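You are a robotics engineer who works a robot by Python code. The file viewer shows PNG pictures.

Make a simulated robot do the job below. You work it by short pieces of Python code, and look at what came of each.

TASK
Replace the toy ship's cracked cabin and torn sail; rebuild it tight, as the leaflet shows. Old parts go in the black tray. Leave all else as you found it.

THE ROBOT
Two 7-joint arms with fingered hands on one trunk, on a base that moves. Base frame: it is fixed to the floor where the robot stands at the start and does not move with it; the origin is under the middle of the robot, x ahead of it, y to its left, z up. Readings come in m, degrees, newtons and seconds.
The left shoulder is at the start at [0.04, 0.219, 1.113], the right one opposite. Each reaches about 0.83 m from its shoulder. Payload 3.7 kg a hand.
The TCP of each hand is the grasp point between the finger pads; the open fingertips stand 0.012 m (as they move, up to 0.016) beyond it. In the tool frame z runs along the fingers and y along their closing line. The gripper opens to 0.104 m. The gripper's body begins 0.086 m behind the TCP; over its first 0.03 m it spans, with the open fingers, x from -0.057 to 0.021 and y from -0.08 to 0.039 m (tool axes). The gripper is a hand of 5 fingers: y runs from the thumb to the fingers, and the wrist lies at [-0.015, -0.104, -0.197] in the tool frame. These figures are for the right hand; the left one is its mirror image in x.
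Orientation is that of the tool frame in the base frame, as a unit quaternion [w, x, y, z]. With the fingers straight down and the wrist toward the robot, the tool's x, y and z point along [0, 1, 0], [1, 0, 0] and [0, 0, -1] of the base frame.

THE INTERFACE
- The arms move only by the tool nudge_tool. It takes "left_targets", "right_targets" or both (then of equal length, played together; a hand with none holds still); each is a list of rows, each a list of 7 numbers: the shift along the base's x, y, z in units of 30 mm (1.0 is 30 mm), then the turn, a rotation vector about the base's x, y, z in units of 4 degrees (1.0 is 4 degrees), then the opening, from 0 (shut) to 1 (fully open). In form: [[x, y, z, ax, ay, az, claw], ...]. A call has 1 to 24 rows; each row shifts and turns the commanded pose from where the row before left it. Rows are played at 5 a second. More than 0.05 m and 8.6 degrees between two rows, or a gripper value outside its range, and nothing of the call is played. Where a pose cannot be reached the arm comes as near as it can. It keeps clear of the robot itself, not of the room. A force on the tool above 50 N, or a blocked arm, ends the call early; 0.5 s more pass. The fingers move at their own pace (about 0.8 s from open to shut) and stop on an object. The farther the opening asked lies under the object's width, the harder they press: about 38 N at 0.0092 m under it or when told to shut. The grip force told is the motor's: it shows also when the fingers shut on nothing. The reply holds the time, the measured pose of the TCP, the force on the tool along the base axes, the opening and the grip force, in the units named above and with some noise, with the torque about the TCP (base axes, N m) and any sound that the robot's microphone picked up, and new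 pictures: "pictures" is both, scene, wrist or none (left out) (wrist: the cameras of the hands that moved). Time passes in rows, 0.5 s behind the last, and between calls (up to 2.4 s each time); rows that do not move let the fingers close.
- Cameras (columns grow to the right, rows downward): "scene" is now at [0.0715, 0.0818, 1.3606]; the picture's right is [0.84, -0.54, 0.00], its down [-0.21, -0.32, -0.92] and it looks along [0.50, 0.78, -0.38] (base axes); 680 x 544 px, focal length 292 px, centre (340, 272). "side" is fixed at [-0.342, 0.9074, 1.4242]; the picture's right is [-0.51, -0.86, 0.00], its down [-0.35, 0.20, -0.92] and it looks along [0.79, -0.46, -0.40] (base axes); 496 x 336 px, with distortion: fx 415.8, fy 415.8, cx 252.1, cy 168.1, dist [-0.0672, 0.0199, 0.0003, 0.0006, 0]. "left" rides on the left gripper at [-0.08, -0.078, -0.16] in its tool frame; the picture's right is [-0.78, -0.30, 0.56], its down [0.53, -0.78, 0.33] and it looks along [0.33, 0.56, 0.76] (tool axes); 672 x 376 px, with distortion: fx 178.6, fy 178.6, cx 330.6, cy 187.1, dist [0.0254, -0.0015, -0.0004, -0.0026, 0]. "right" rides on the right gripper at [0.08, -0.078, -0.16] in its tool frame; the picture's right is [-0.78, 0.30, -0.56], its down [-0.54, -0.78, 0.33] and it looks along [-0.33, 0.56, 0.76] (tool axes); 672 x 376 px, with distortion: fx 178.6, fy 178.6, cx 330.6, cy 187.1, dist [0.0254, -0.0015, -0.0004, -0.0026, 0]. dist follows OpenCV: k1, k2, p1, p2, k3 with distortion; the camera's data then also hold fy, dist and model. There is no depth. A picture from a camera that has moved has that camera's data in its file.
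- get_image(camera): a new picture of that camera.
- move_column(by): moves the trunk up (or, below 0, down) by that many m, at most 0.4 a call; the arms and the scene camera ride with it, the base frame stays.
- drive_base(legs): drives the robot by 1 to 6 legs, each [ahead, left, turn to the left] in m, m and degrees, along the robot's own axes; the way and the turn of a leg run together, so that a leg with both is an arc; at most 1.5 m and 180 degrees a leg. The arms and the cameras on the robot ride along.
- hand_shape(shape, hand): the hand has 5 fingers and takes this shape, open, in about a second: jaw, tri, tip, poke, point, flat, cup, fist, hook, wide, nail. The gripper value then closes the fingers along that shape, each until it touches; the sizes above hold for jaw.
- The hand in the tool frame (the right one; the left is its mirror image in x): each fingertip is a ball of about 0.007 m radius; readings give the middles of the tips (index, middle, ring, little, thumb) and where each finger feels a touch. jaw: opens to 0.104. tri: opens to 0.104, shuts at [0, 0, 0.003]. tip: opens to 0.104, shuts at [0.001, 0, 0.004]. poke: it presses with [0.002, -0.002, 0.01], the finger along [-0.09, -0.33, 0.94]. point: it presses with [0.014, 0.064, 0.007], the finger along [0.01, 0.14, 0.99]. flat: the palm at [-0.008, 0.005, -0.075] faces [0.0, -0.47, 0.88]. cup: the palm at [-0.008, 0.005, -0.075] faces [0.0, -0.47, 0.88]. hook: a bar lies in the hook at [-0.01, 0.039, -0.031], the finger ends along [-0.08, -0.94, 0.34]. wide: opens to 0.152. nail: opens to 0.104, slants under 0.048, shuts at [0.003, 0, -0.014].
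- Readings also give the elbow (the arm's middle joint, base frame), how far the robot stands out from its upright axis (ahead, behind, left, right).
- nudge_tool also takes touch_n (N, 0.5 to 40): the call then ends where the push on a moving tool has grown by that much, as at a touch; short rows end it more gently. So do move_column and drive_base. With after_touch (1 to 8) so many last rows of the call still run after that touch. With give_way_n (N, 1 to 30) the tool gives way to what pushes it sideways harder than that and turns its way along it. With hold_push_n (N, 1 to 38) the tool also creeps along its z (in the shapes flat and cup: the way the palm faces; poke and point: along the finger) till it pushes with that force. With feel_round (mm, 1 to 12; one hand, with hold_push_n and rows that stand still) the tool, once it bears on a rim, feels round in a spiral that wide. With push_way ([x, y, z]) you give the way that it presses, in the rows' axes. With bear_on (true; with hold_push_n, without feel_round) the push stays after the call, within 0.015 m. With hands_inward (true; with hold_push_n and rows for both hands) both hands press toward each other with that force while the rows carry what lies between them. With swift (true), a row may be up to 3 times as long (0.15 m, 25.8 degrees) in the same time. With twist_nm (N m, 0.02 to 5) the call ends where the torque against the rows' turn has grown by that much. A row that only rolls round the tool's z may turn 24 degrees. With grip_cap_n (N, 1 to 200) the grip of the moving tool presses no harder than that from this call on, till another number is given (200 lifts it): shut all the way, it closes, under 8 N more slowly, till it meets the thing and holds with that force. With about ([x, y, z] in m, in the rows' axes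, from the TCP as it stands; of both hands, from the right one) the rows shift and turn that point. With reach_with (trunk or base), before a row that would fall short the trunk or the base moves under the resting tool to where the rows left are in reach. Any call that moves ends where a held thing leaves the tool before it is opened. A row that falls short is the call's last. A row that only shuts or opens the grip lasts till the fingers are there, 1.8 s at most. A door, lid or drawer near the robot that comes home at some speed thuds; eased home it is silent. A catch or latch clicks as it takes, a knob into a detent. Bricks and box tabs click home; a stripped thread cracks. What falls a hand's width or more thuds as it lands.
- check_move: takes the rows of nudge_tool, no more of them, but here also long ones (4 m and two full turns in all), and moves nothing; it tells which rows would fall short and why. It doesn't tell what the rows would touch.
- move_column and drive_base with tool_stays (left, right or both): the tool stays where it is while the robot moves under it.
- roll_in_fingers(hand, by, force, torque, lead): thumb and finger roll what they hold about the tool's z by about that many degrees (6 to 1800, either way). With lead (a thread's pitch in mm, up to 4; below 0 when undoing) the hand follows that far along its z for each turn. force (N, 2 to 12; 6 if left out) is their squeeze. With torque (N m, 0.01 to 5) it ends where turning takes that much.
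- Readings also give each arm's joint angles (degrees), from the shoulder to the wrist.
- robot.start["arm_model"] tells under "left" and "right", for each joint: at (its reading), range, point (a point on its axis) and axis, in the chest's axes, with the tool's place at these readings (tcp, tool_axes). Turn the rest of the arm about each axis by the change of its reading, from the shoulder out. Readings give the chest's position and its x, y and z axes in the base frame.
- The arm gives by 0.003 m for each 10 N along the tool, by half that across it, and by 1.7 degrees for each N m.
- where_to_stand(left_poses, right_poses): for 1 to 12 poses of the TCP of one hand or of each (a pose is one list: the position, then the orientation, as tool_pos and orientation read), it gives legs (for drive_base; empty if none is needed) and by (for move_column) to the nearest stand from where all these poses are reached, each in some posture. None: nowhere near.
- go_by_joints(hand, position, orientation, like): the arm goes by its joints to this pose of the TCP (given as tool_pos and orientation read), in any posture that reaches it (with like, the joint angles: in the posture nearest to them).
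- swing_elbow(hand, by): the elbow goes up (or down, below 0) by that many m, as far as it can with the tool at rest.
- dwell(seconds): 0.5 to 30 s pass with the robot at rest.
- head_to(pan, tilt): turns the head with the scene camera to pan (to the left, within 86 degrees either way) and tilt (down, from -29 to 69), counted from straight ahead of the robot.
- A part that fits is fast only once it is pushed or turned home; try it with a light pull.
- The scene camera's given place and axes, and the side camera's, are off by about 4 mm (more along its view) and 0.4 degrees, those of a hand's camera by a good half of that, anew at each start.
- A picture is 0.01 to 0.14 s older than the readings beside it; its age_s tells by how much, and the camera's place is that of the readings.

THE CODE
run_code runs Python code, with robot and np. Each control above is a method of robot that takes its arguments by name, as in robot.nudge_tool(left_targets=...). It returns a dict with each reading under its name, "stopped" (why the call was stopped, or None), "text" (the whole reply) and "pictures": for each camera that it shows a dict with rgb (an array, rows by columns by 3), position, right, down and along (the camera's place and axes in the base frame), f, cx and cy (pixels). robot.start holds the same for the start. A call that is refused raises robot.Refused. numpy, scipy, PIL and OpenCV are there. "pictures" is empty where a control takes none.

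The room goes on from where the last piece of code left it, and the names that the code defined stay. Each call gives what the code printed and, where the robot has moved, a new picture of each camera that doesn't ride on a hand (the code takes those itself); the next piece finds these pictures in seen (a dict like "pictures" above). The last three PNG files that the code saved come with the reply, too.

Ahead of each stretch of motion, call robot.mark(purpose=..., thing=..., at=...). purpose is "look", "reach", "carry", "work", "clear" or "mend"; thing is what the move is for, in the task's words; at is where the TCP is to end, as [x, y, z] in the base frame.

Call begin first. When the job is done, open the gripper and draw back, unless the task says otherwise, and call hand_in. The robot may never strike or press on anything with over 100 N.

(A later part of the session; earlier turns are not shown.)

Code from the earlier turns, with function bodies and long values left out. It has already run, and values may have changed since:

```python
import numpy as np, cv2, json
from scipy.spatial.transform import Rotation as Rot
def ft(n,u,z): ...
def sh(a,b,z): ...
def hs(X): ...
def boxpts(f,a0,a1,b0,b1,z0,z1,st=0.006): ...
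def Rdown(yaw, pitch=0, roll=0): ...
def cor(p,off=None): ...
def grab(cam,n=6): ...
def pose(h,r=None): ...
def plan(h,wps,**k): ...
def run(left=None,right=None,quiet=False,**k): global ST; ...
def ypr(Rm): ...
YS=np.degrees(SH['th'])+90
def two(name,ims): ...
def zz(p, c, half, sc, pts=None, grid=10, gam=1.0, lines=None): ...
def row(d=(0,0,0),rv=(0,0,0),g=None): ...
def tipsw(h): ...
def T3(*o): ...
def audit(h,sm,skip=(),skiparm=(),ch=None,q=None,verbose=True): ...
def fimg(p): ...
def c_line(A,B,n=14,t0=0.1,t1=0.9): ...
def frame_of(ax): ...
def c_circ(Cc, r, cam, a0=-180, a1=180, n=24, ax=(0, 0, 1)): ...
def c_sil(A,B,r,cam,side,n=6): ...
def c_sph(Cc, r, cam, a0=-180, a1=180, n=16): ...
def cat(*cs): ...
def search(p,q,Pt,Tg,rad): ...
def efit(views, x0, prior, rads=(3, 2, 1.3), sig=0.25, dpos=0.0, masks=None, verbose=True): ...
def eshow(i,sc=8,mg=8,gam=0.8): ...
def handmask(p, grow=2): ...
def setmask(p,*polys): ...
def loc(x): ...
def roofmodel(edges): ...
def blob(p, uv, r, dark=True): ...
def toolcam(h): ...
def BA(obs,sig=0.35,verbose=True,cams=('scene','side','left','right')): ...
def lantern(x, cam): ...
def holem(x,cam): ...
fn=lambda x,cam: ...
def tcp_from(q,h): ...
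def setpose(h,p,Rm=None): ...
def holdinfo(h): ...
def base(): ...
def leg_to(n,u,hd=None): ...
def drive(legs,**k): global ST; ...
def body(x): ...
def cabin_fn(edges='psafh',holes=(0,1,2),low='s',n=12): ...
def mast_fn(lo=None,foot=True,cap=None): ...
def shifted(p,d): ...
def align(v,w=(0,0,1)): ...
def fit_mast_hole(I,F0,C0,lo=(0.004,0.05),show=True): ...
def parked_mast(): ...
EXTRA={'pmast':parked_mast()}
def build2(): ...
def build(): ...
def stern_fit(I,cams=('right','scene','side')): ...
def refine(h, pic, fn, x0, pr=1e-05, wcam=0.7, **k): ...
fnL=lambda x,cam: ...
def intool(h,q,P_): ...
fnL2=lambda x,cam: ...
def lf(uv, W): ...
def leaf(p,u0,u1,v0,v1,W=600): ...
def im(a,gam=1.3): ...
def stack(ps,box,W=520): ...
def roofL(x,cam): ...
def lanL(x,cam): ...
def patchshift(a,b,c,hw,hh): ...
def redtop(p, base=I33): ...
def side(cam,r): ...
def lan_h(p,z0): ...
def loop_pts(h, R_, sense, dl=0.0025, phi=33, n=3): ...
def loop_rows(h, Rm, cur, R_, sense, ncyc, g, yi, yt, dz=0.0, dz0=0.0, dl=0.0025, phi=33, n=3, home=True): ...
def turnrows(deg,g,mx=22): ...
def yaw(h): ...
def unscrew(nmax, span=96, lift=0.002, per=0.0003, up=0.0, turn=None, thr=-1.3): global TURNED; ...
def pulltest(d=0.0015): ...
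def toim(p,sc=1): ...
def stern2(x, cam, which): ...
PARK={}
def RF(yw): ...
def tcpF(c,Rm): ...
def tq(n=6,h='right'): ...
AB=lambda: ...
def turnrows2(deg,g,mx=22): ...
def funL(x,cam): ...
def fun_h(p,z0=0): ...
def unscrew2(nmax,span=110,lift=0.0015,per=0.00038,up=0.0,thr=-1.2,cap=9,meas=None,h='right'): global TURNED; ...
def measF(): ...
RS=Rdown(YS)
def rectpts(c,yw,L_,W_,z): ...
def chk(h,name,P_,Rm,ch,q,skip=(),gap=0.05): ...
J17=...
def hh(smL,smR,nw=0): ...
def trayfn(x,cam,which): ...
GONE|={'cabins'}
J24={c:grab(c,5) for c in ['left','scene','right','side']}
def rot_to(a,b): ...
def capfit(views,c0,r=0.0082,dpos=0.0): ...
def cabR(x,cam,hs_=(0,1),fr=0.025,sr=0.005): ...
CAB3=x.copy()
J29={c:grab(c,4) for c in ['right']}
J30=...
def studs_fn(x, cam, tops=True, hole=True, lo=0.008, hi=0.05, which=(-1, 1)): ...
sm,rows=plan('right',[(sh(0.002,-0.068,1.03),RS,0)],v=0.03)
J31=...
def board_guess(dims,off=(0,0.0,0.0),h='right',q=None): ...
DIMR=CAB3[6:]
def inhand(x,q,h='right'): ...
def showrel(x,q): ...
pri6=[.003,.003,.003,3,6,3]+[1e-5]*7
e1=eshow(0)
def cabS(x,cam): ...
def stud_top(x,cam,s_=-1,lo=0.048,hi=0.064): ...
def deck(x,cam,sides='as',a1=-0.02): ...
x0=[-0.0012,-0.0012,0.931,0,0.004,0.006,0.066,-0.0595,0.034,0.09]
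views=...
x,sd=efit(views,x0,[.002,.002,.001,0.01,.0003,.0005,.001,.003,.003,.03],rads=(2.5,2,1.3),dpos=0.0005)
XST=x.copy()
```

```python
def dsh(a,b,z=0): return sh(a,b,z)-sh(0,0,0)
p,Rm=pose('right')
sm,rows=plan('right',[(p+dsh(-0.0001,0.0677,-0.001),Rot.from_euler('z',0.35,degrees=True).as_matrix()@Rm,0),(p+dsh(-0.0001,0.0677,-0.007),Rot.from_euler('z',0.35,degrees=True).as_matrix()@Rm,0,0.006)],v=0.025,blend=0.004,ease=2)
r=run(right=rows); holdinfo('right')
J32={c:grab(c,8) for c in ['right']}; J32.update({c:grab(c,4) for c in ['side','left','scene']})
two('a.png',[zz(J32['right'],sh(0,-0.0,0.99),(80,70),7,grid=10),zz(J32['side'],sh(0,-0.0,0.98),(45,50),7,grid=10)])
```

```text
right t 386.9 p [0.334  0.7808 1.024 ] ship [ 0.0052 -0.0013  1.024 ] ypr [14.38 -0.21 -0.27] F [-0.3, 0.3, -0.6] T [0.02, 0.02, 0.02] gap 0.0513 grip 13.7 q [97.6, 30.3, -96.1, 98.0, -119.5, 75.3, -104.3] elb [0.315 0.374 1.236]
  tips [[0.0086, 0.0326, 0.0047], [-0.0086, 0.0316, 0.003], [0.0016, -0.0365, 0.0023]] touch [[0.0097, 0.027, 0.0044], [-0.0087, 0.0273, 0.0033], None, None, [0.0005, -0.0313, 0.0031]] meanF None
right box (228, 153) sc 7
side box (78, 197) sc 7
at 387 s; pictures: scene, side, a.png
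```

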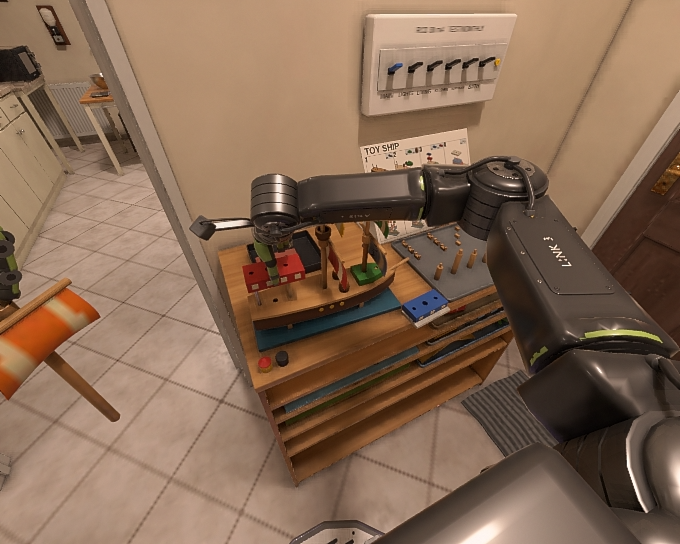

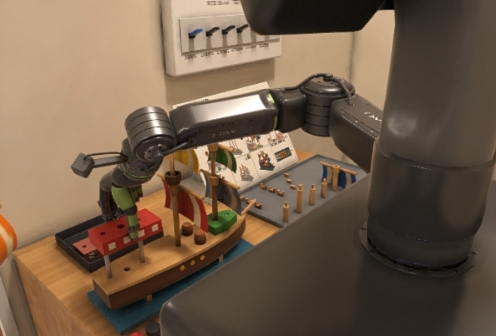

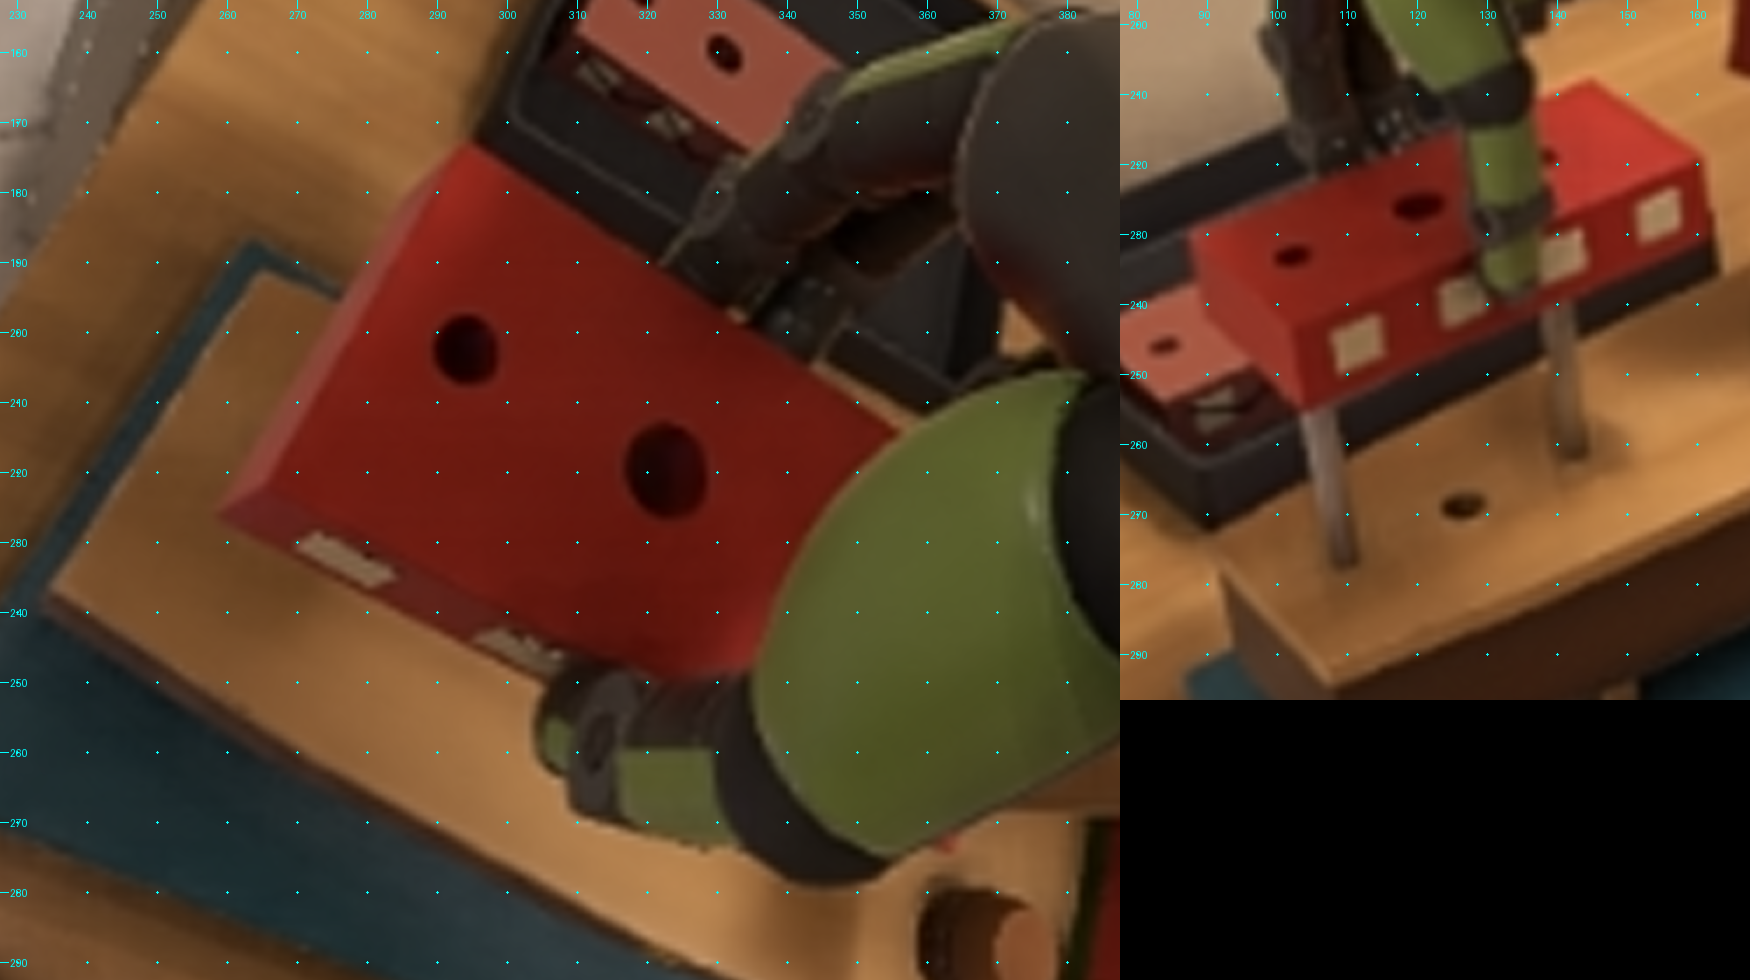

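```python
def cabC(x,cam):
    T,Rm=body(x); sp,r1,r2,la,lf,hw,ht=x[6:13]
    return cat(c_line(T(-la,-hw,-ht),T(lf,-hw,-ht),16,.05,.95),c_line(T(-la,hw,0),T(-la,-hw,0),8),c_line(T(lf,-hw,0),T(lf,hw,0),8),c_line(T(0.03,-hw,0),T(lf,-hw,0),5),c_circ(T(-sp,0,0),r1,cam,n=8),c_circ(T(sp,0,0),r1,cam,n=8))
def joint(J,xb0,fr,fs,fc,hi=0.04,deckR=True,hole=True):
    dims=xb0[6:]; B=lambda y: np.r_[y[:6],dims]; Sx=lambda y: np.r_[y[6:10],XST[4:]]
    views=[(J['right'],lambda y,c: cat(fr(B(y),c),deck(Sx(y),c,'as',-0.03)))]
    if fs: views.append((J['side'],lambda y,c: cat(fs(B(y),c),studs_fn(Sx(y),c,hi=hi,hole=hole),deck(Sx(y),c,'s',0.0))))
    if fc: views.append((J['scene'],lambda y,c: cat(fc(B(y),c),studs_fn(Sx(y),c,hi=hi-0.005,hole=hole))))
    y,sd=efit(views,np.r_[xb0[:6],XST[:4]],[.003,.003,.003,2,2,2,.002,.002,.0005,0.003],rads=(3,2,1.3),dpos=0.001)
    T,Rb=body(B(y)); Ts=loc(y[6:10]); ht=dims[6]
    e=[hs(T(0.035*s_,0,-ht))-hs(Ts(0.035*s_,0,0.066)) for s_ in(-1,1)]
    print('hole minus stud tip: aft',np.round(e[0]*1000,1),'fwd',np.round(e[1]*1000,1),'pitch %.2f roll %.2f'%(y[4],y[5])); showrel(B(y),efit.cams[0]); return e
e=joint(J32,board_guess(DIMR,(0.0047,-0.0017,-0.0023),q=J32['right']),lambda x,c:cabR(x,c,(0,1),0.03,0.0),cabS,cabC)
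two('a.png',[eshow(0),eshow(1),eshow(2)])
```

```text
fit: ['right 87/102 med 0.11', 'side 120/139 med 0.18', 'scene 90/107 med 0.17']
hole minus stud tip: aft [ 0.1 -1.1  4.7] fwd [ 0.1 -1.3  4.2] pitch 0.40 roll 0.87
  in tool [ 4.7 -1.8 -2.1] rot [-1.    0.09  0.43] | ship [  -0.    -2.8 1025.8] yaw-ship -0.06 pitch 0.40 roll 0.87
at 387 s; pictures: a.png
```

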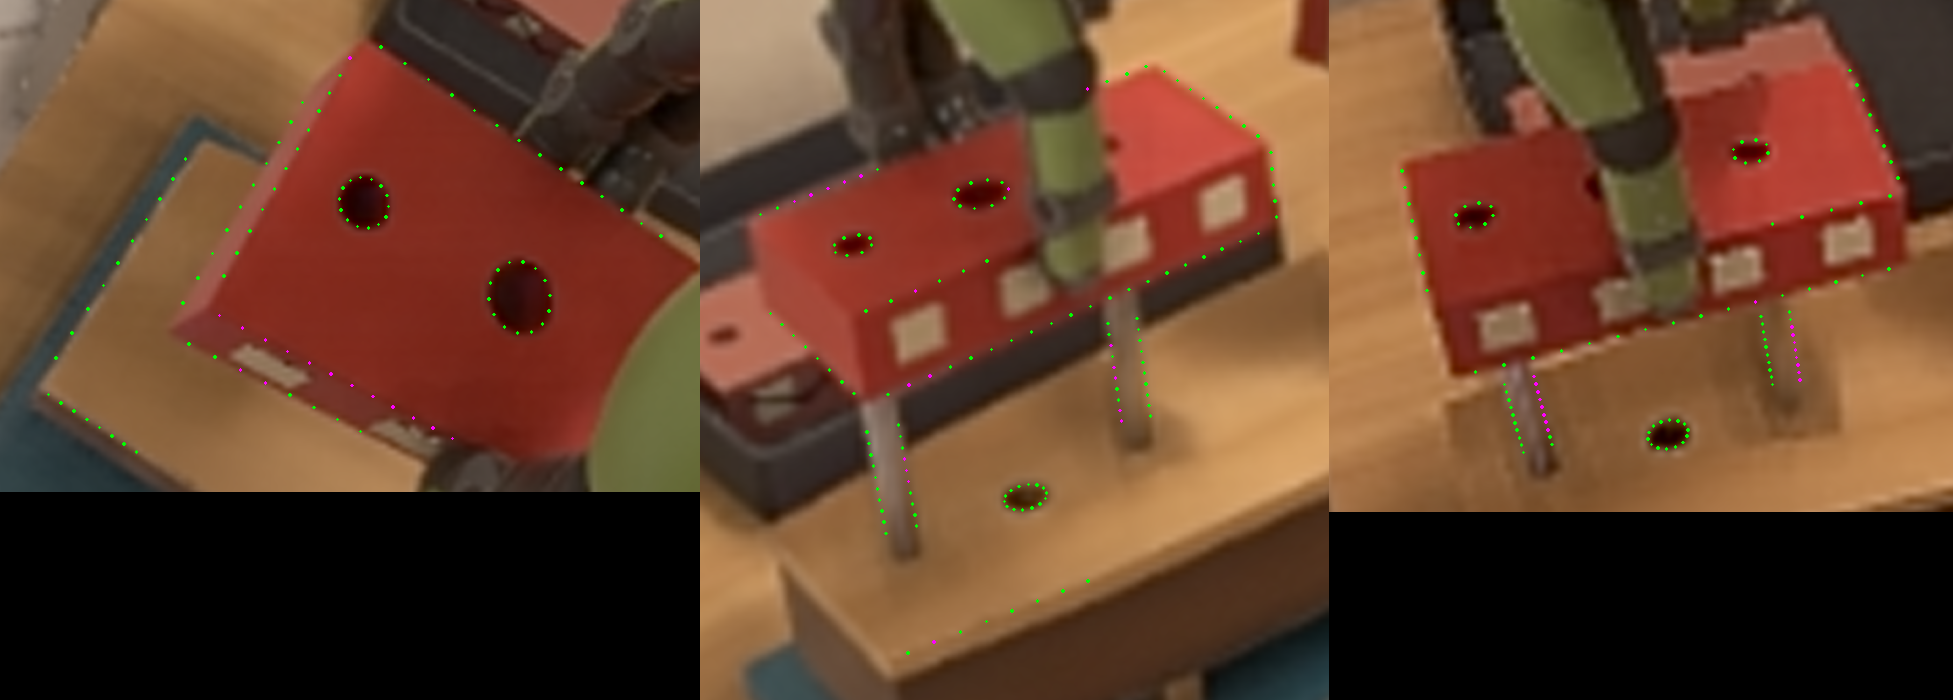

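```python
r=run(right=[row(dsh(0,0.001,-0.002),g=0),row((0,0,-0.002),g=0),row((0,0,-0.002),g=0),row((0,0,-0.003),g=0)]+[row((0,0,-0.005),g=0)]*11+[row((0,0,-0.003),g=0)]+[row((0,0,-0.002),g=0)]*4,touch_n=5); holdinfo('right')
J33={c:grab(c,3) for c in ['right','side']}
two('a.png',[zz(J33['right'],pose('right')[0],(80,70),6,grid=0),zz(J33['side'],sh(0,-0.0,0.96),(45,50),7,grid=0)])
```

```text
right t 389.1 p [0.335  0.7824 1.0034] ship [0.0039 0.0001 1.0034] ypr [14.38 -0.21 -0.27] F [0.6, 0.1, -2.1] T [-0.01, -0.03, -0.05] gap 0.0512 grip 13.7 q [95.6, 30.1, -97.1, 97.9, -121.7, 73.9, -103.1] elb [0.315 0.373 1.227]
  STOPPED: stopped in row 8 (right hand): the force on the tool changed by as much as was asked; the commanded pose now lies on the row's line, as far along as the tool got
  extra {'stopped in row 8 (right hand)': "the force on the tool changed by as much as was asked; the commanded pose now lies on the row's line, as far along as the tool got"}
  tips [[0.0086, 0.0326, 0.0047], [-0.0082, 0.0322, 0.0028], [0.0004, -0.0356, 0.0027]] touch [[0.0089, 0.0268, 0.0042], [-0.0081, 0.0266, 0.0029], None, None, [-0.0005, -0.0309, 0.0025]] meanF None
right box (244, 149) sc 6
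side box (79, 206) sc 7
at 389 s; pictures: scene, side, a.png
```

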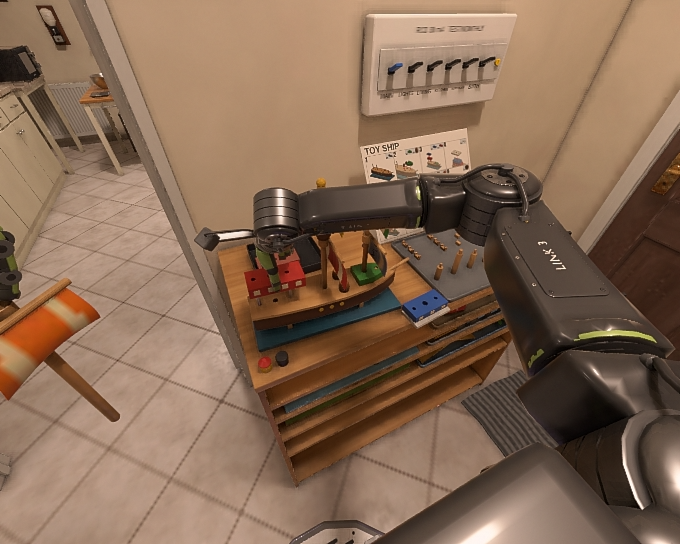

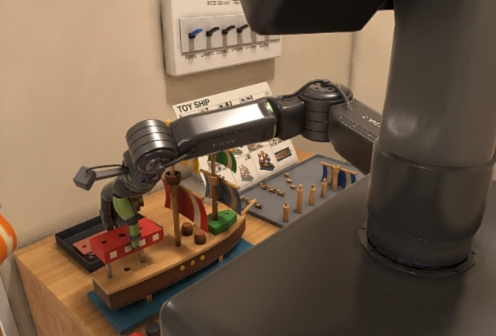

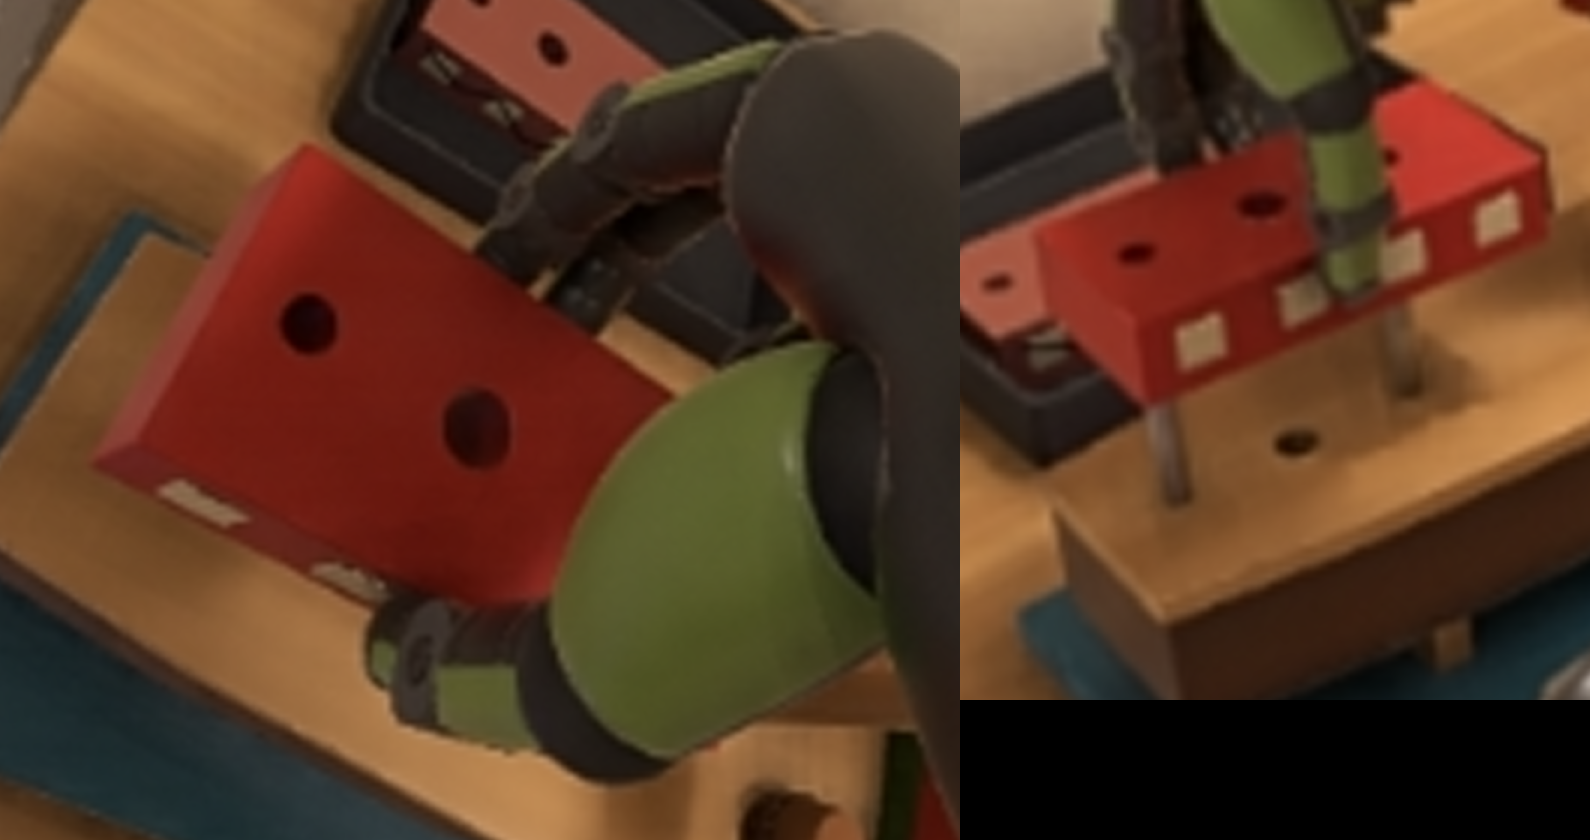

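```python
J33={c:grab(c,6) for c in ['right','side','scene']}
x0=board_guess(DIMR,(0.0047,-0.0017,-0.0023),q=J33['right']); x0[4]=-2
e=joint(J33,x0,lambda x,c:cabR(x,c,(0,1),0.03,0.0),cabS,cabC,hi=0.025,hole=True)
two('a.png',[eshow(0),eshow(1),eshow(2)])
```

```text
fit: ['right 86/102 med 0.13', 'side 114/139 med 0.16', 'scene 90/107 med 0.11']
hole minus stud tip: aft [ -0.2   0.1 -14. ] fwd [ -0.3   0.1 -16. ] pitch 1.66 roll 0.63
  in tool [ 4.4 -1.7 -2.5] rot [-0.74  1.43  0.24] | ship [   1.    -1.5 1006.3] yaw-ship -0.02 pitch 1.66 roll 0.63
at 389 s; pictures: a.png
```

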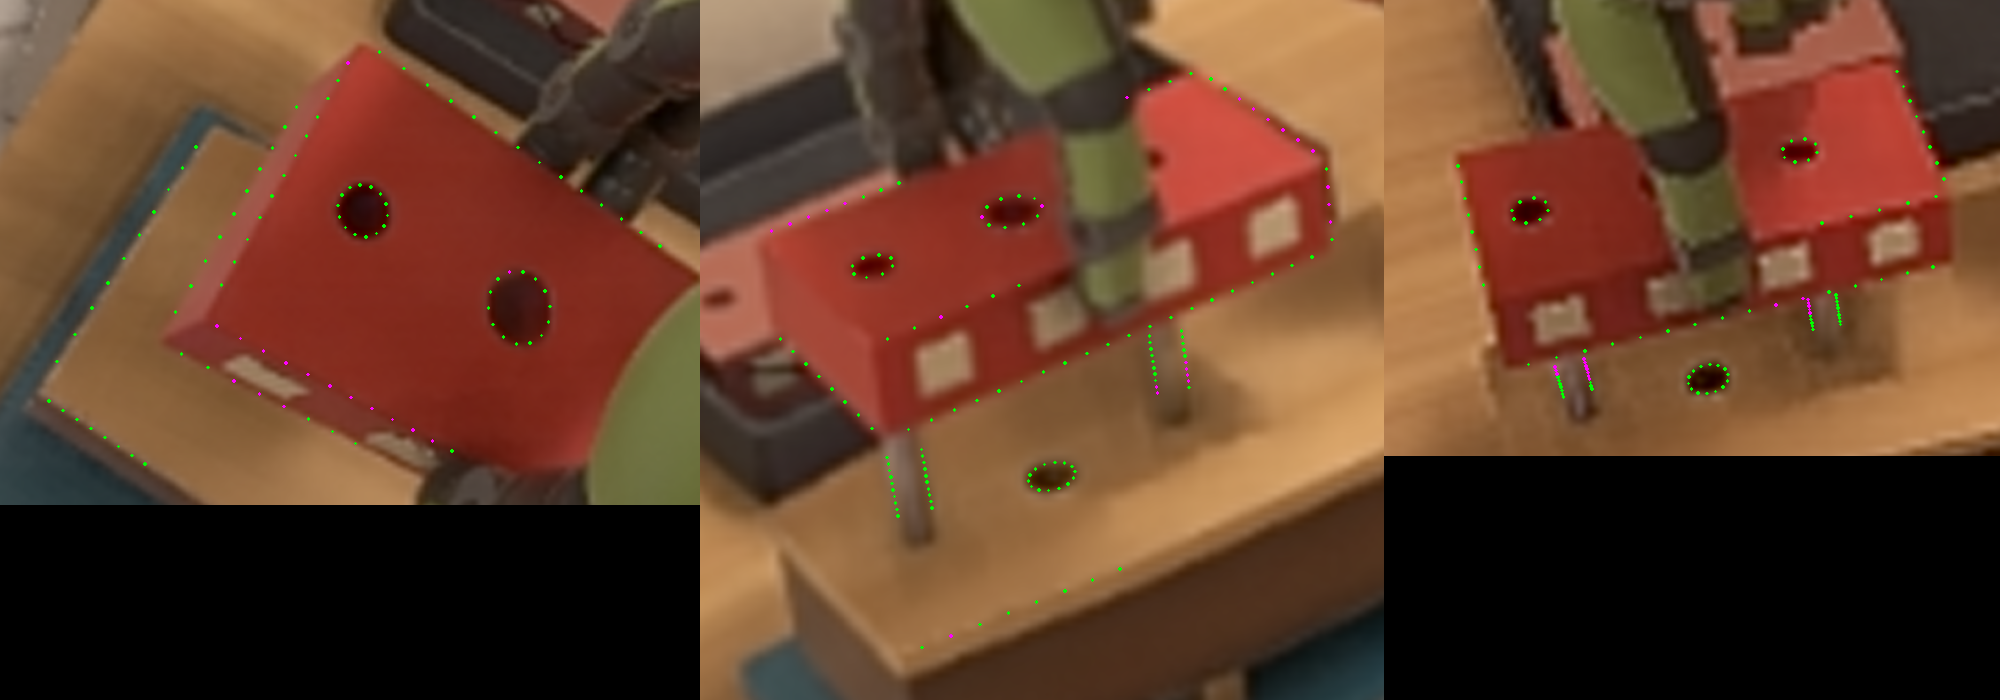

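```python
bdir=dsh(0,1,0); adir=dsh(1,0,0)
p,Rm=pose('right'); ab=[float(x) for x in Rm@np.array([0.0044,-0.0017,0.0225])]
r=run(right=[row((0,0,0),-1.5*bdir-0.4*adir,g=0)]+[row((0,0,-0.0015),g=0)]*6,touch_n=3,about=ab); holdinfo('right')
```

```text
right t 391.1 p [0.3359 0.782  0.994 ] ship [0.0045 0.0008 0.994 ] ypr [14.13 -0.34  1.43] F [1.2, -0.8, -1.3] T [0.02, -0.02, -0.04] gap 0.0513 grip 14.1 q [95.2, 28.9, -98.1, 97.1, -122.6, 74.6, -102.9] elb [0.32  0.378 1.224]
  tips [[0.0086, 0.0326, 0.0047], [-0.0082, 0.0322, 0.0028], [0.0013, -0.0357, 0.0029]] touch [[0.0095, 0.0274, 0.0042], [-0.0084, 0.0267, 0.0034], None, None, [0.0007, -0.031, 0.0033]] meanF None
at 391 s; pictures: scene, side
```

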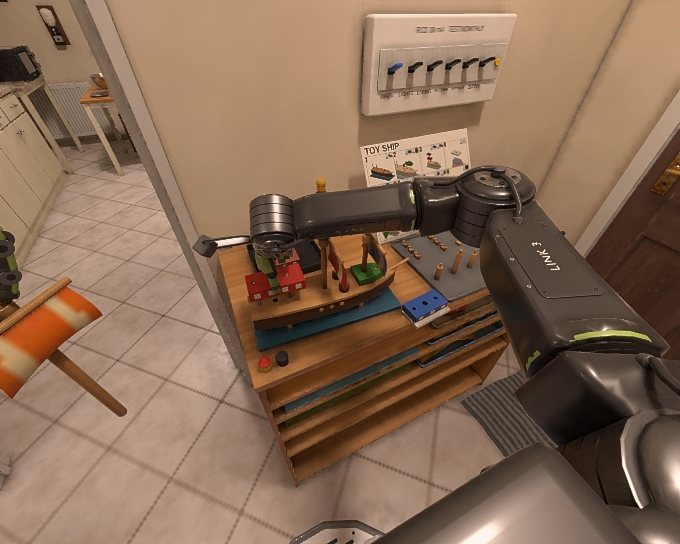

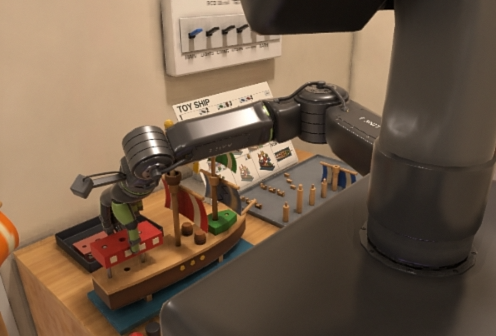

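```python
r=run(right=[row((0,0,-0.002),g=0)]+[row((0,0,-0.004),g=0)]*8+[row((0,0,-0.002),g=0)]*6,touch_n=4); holdinfo('right')
J34={c:grab(c,3) for c in ['right','side']}
two('a.png',[zz(J34['right'],pose('right')[0],(80,70),6,grid=0),zz(J34['side'],sh(0,-0.0,0.96),(45,50),7,grid=0)])
```

```text
right t 394.1 p [0.3351 0.7821 0.9593] ship [0.0043 0.0001 0.9593] ypr [14.22 -0.2   1.61] F [2.0, -0.2, -0.7] T [-0.07, 0.04, 0.05] gap 0.0513 grip 14.2 q [91.7, 28.4, -100.0, 96.4, -126.5, 72.2, -100.9] elb [0.321 0.382 1.208]
  STOPPED: stopped in row 12 (right hand): the force on the tool changed by as much as was asked; the commanded pose now lies on the row's line, as far along as the tool got
  extra {'stopped in row 12 (right hand)': "the force on the tool changed by as much as was asked; the commanded pose now lies on the row's line, as far along as the tool got"}
  tips [[0.0086, 0.0326, 0.0047], [-0.0082, 0.0322, 0.0028], [0.0013, -0.0357, 0.0029]] touch [[0.0094, 0.0269, 0.0043], [-0.0077, 0.0276, 0.0039], None, None, [0.0003, -0.0314, 0.0032]] meanF None
right box (246, 151) sc 6
side box (79, 206) sc 7
at 394 s; pictures: scene, side, a.png
```

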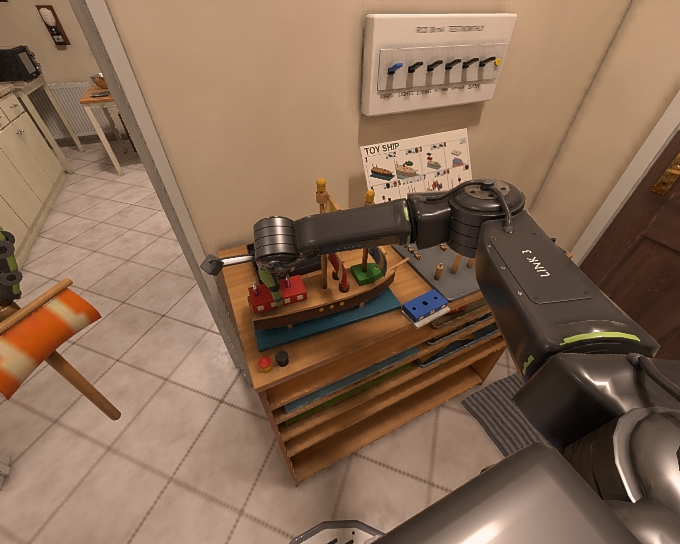

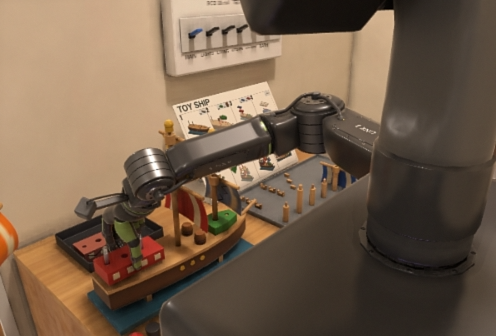

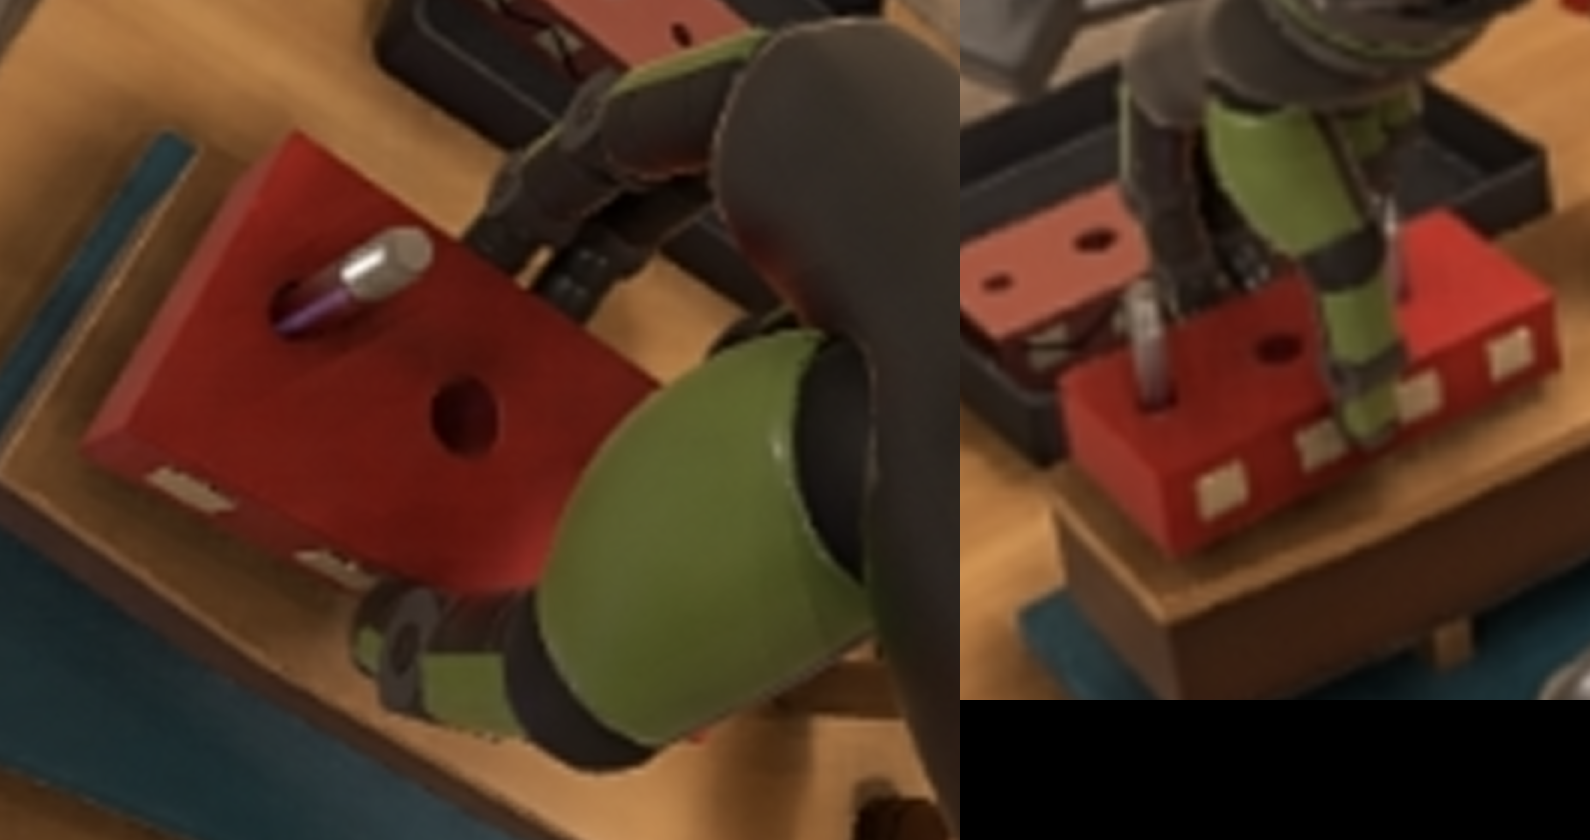

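```python
J34={c:grab(c,5) for c in ['right','side','scene']}
x0=board_guess(DIMR,(0.0044,-0.0017,-0.0023),q=J34['right'])
x,sd=efit([(J34['right'],lambda x,c:cabR(x,c,(1,),0.03,0.0)),(J34['side'],cabS)],x0,pri6,rads=(3,2,1.3),dpos=0.001); showrel(x,efit.cams[0]); print('underside z',x[2]-0.025)
print([np.round(hs(t),4) for t in tipsw('right')[2:4]])
two('a.png',[eshow(1),zz(J34['scene'],sh(0,0,0.97),(40,35),9,grid=0)])
```

```text
fit: ['right 55/70 med 0.09', 'side 62/77 med 0.12']
  in tool [ 4.3 -1.5 -1.8] rot [-1.01  1.45  0.4 ] | ship [ -0.7  -0.8 961.4] yaw-ship -0.08 pitch -0.05 roll 0.70
underside z 0.936353321495111
[array([ 0.0268, -0.0032,  1.0254]), array([ 0.0391, -0.0038,  1.0311])]
scene box (231, 252) sc 9
at 394 s; pictures: a.png
```

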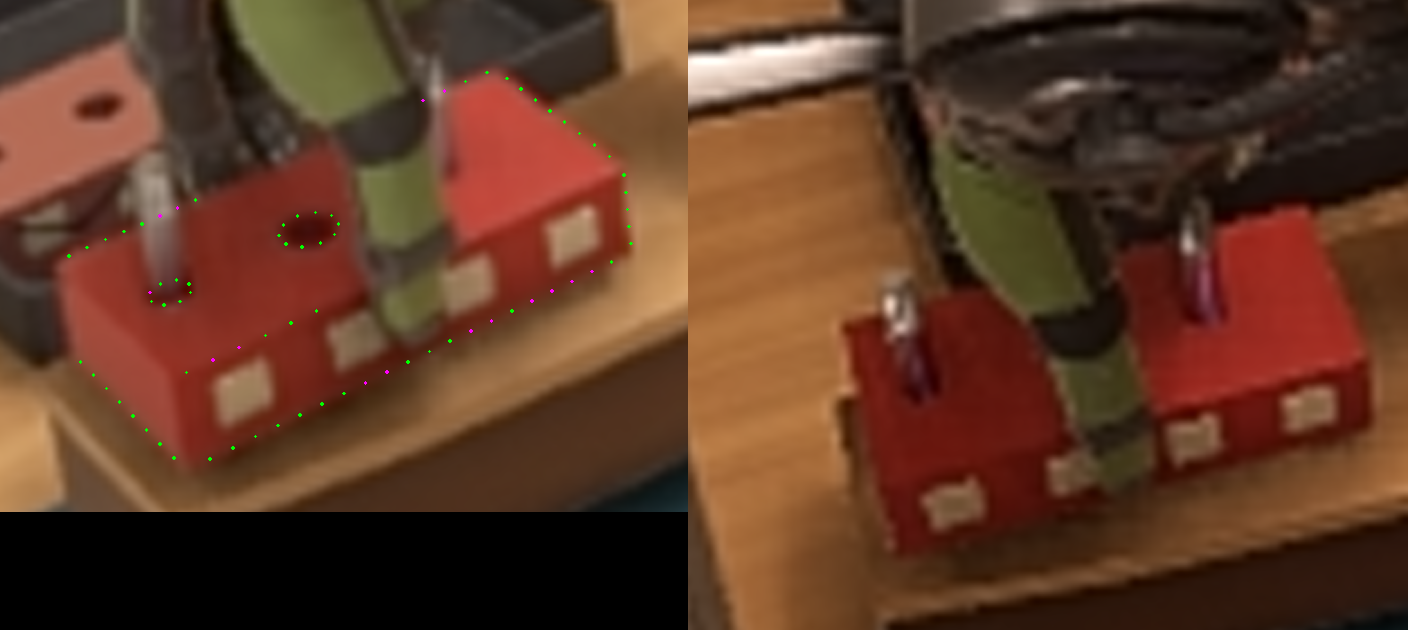

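```python
robot.mark(purpose='work',thing='new cabin',at=[float(x) for x in sh(0.004,0,0.952)])
r=run(right=[row(dsh(0,0.0005,-0.0015),-0.4*adir,g=0)]+[row((0,0,-0.0015),g=0)]*7+[row(g=0)]*2,touch_n=9); holdinfo('right')
J35={c:grab(c,4) for c in ['right','side']}
x0=board_guess(DIMR,(0.0044,-0.0017,-0.0023),q=J35['right'])
x,sd=efit([(J35['right'],lambda x,c:cabR(x,c,(1,),0.03,0.0)),(J35['side'],cabS)],x0,pri6,rads=(3,2,1.3),dpos=0.001); showrel(x,efit.cams[0]); print('underside z',x[2]-0.025)
two('a.png',[zz(J35['side'],sh(0,0,0.95),(45,35),9,grid=0),zz(J17['side'],sh(0,0,0.95),(45,35),9,grid=0)])
```

```text
right t 396.0 p [0.3363 0.783  0.9567] ship [0.0037 0.0015 0.9567] ypr [14.37 -0.84  2.1 ] F [0.9, -0.4, 0.8] T [-0.16, 0.02, 0.02] gap 0.0516 grip 14.0 q [91.6, 27.9, -100.1, 95.5, -125.9, 72.3, -101.8] elb [0.322 0.384 1.205]
  STOPPED: stopped in row 6 (right hand): the force on the tool changed by as much as was asked; the commanded pose now lies on the row's line, as far along as the tool got
  extra {'stopped in row 6 (right hand)': "the force on the tool changed by as much as was asked; the commanded pose now lies on the row's line, as far along as the tool got"}
  tips [[0.0086, 0.0326, 0.0047], [-0.0082, 0.0322, 0.0028], [0.0001, -0.0364, 0.0029]] touch [[0.0084, 0.0268, 0.0044], [-0.0076, 0.0265, 0.0034], [-0.03, -0.0026, -0.0439], None, [-0.0004, -0.0314, 0.003]] meanF None
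fit: ['right 54/70 med 0.13', 'side 67/77 med 0.15']
  in tool [ 4.1 -2.  -2. ] rot [-1.41  1.99  0.62] | ship [ -0.9  -0.1 958.9] yaw-ship -0.16 pitch -0.11 roll 0.60
underside z 0.9339411649564355
side box (80, 225) sc 9
side box (80, 225) sc 9
at 396 s; pictures: scene, side, a.png
```

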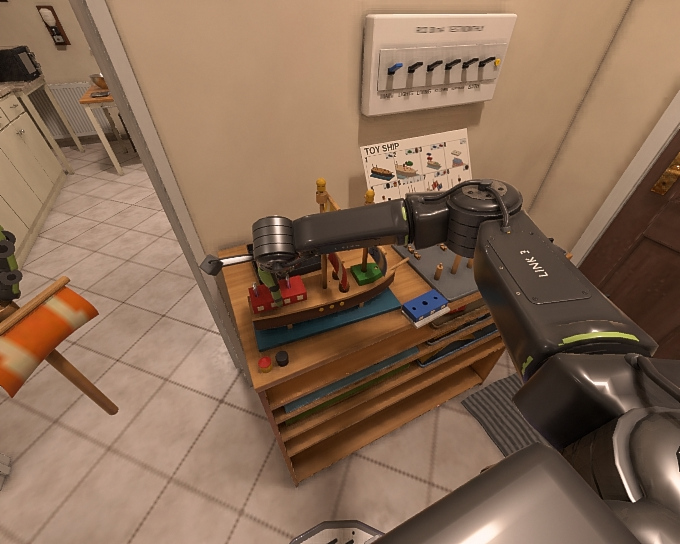

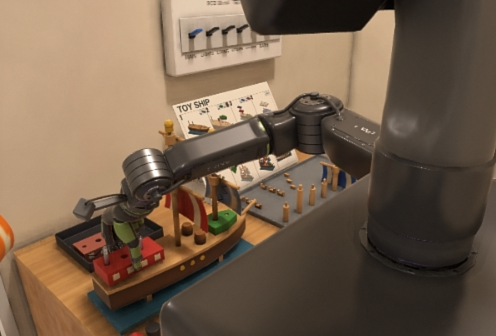

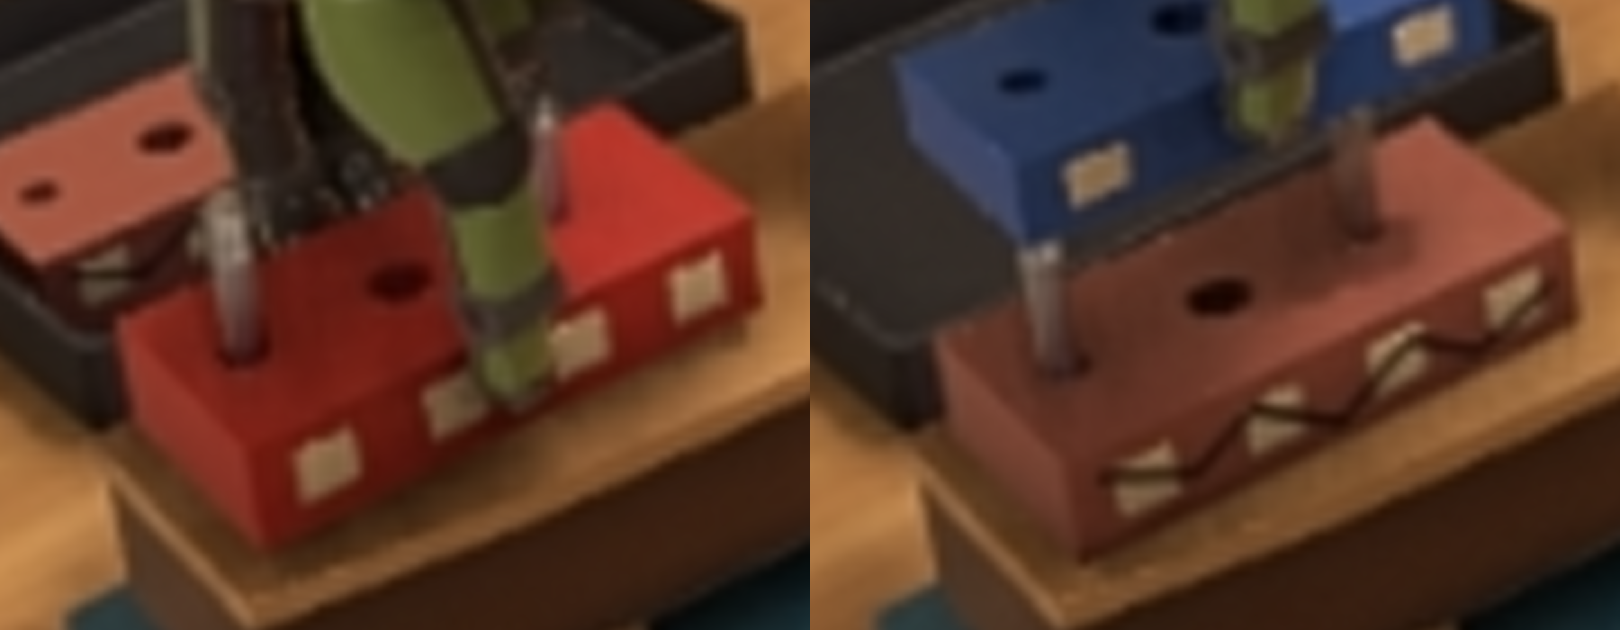

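```python
EXTRA['cabins']=boxpts(sh,-0.05,0.068,-0.030,0.028,0.93,0.956,0.006); GONE-={'cabins'}; OB=build2()
p,Rm=pose('right'); PBk,RBk=PARK['blue']
wps=[(p+[0,0,0.03],RS,0.67,0.018),(sh(0.002,-0.01,1.025),RS,0.67),(ft(0.46,0.64,1.028),RS,0.66),(ft(0.40,0.56,0.99),RS,0.64),(ft(0.40,0.37,0.94),Rdown(20),0.62),(PBk+ft(-0.004,0.003,0.05),RBk,0.62),(PBk+[0,0,0.024],RBk,0.62,0.018)]
sm,rows=plan('right',wps,v=0.04,blend=0.025)
if audit('right',sm[1:],skip=('table',)):
    robot.mark(purpose='reach',thing='blue cabin',at=[float(x) for x in PBk])
    r=run(right=[row(g=0.66)]*2+rows)
    J36={c:grab(c,4) for c in ['right','side','scene','left']}
    two('a.png',[zz(J36['right'],PBk,(80,65),5,grid=0),zz(J36['scene'],sh(0,0,0.95),(45,35),9,grid=0)])
    two('b.png',[zz(J36['side'],sh(0,0,0.95),(45,35),9,grid=0),zz(J17['side'],sh(0,0,0.95),(45,35),9,grid=0)]); holdinfo('left')
```

```text
right 18 rows; hand (0.004, 'middle', 'cabins', 0) arm (0.032, 'fore2', 'main', 0) ikerr 0.0000 q [  90   86 -110  106 -109   36 -158] margin [71 51 37  6 33 30 13] elbow [0.08 0.2  1.19]
right t 402.0 p [0.3276 0.4255 0.9005] ship [ 0.3485 -0.0933  0.9005] ypr [24.65  0.33 -0.76] F [0.1, 0.5, -0.3] T [0.02, 0.02, 0.01] gap 0.0663 grip 0.0 q [83.6, 86.1, -102.9, 105.4, -107.8, 35.5, -159.6] elb [0.07  0.201 1.193]
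right box (235, 158) sc 5
scene box (227, 258) sc 9
side box (80, 225) sc 9
side box (80, 225) sc 9
  tips [[-0.0086, 0.0089, 0.0043], [0.01, 0.0099, 0.0039], [-0.0004, -0.0129, 0.0028]] touch [[-0.0046, 0.0059, 0.0036], [0.0059, 0.0071, 0.0051], None, None, [0.0003, -0.0074, 0.0028]] meanF None
at 402 s; pictures: scene, side, a.png, b.png
```

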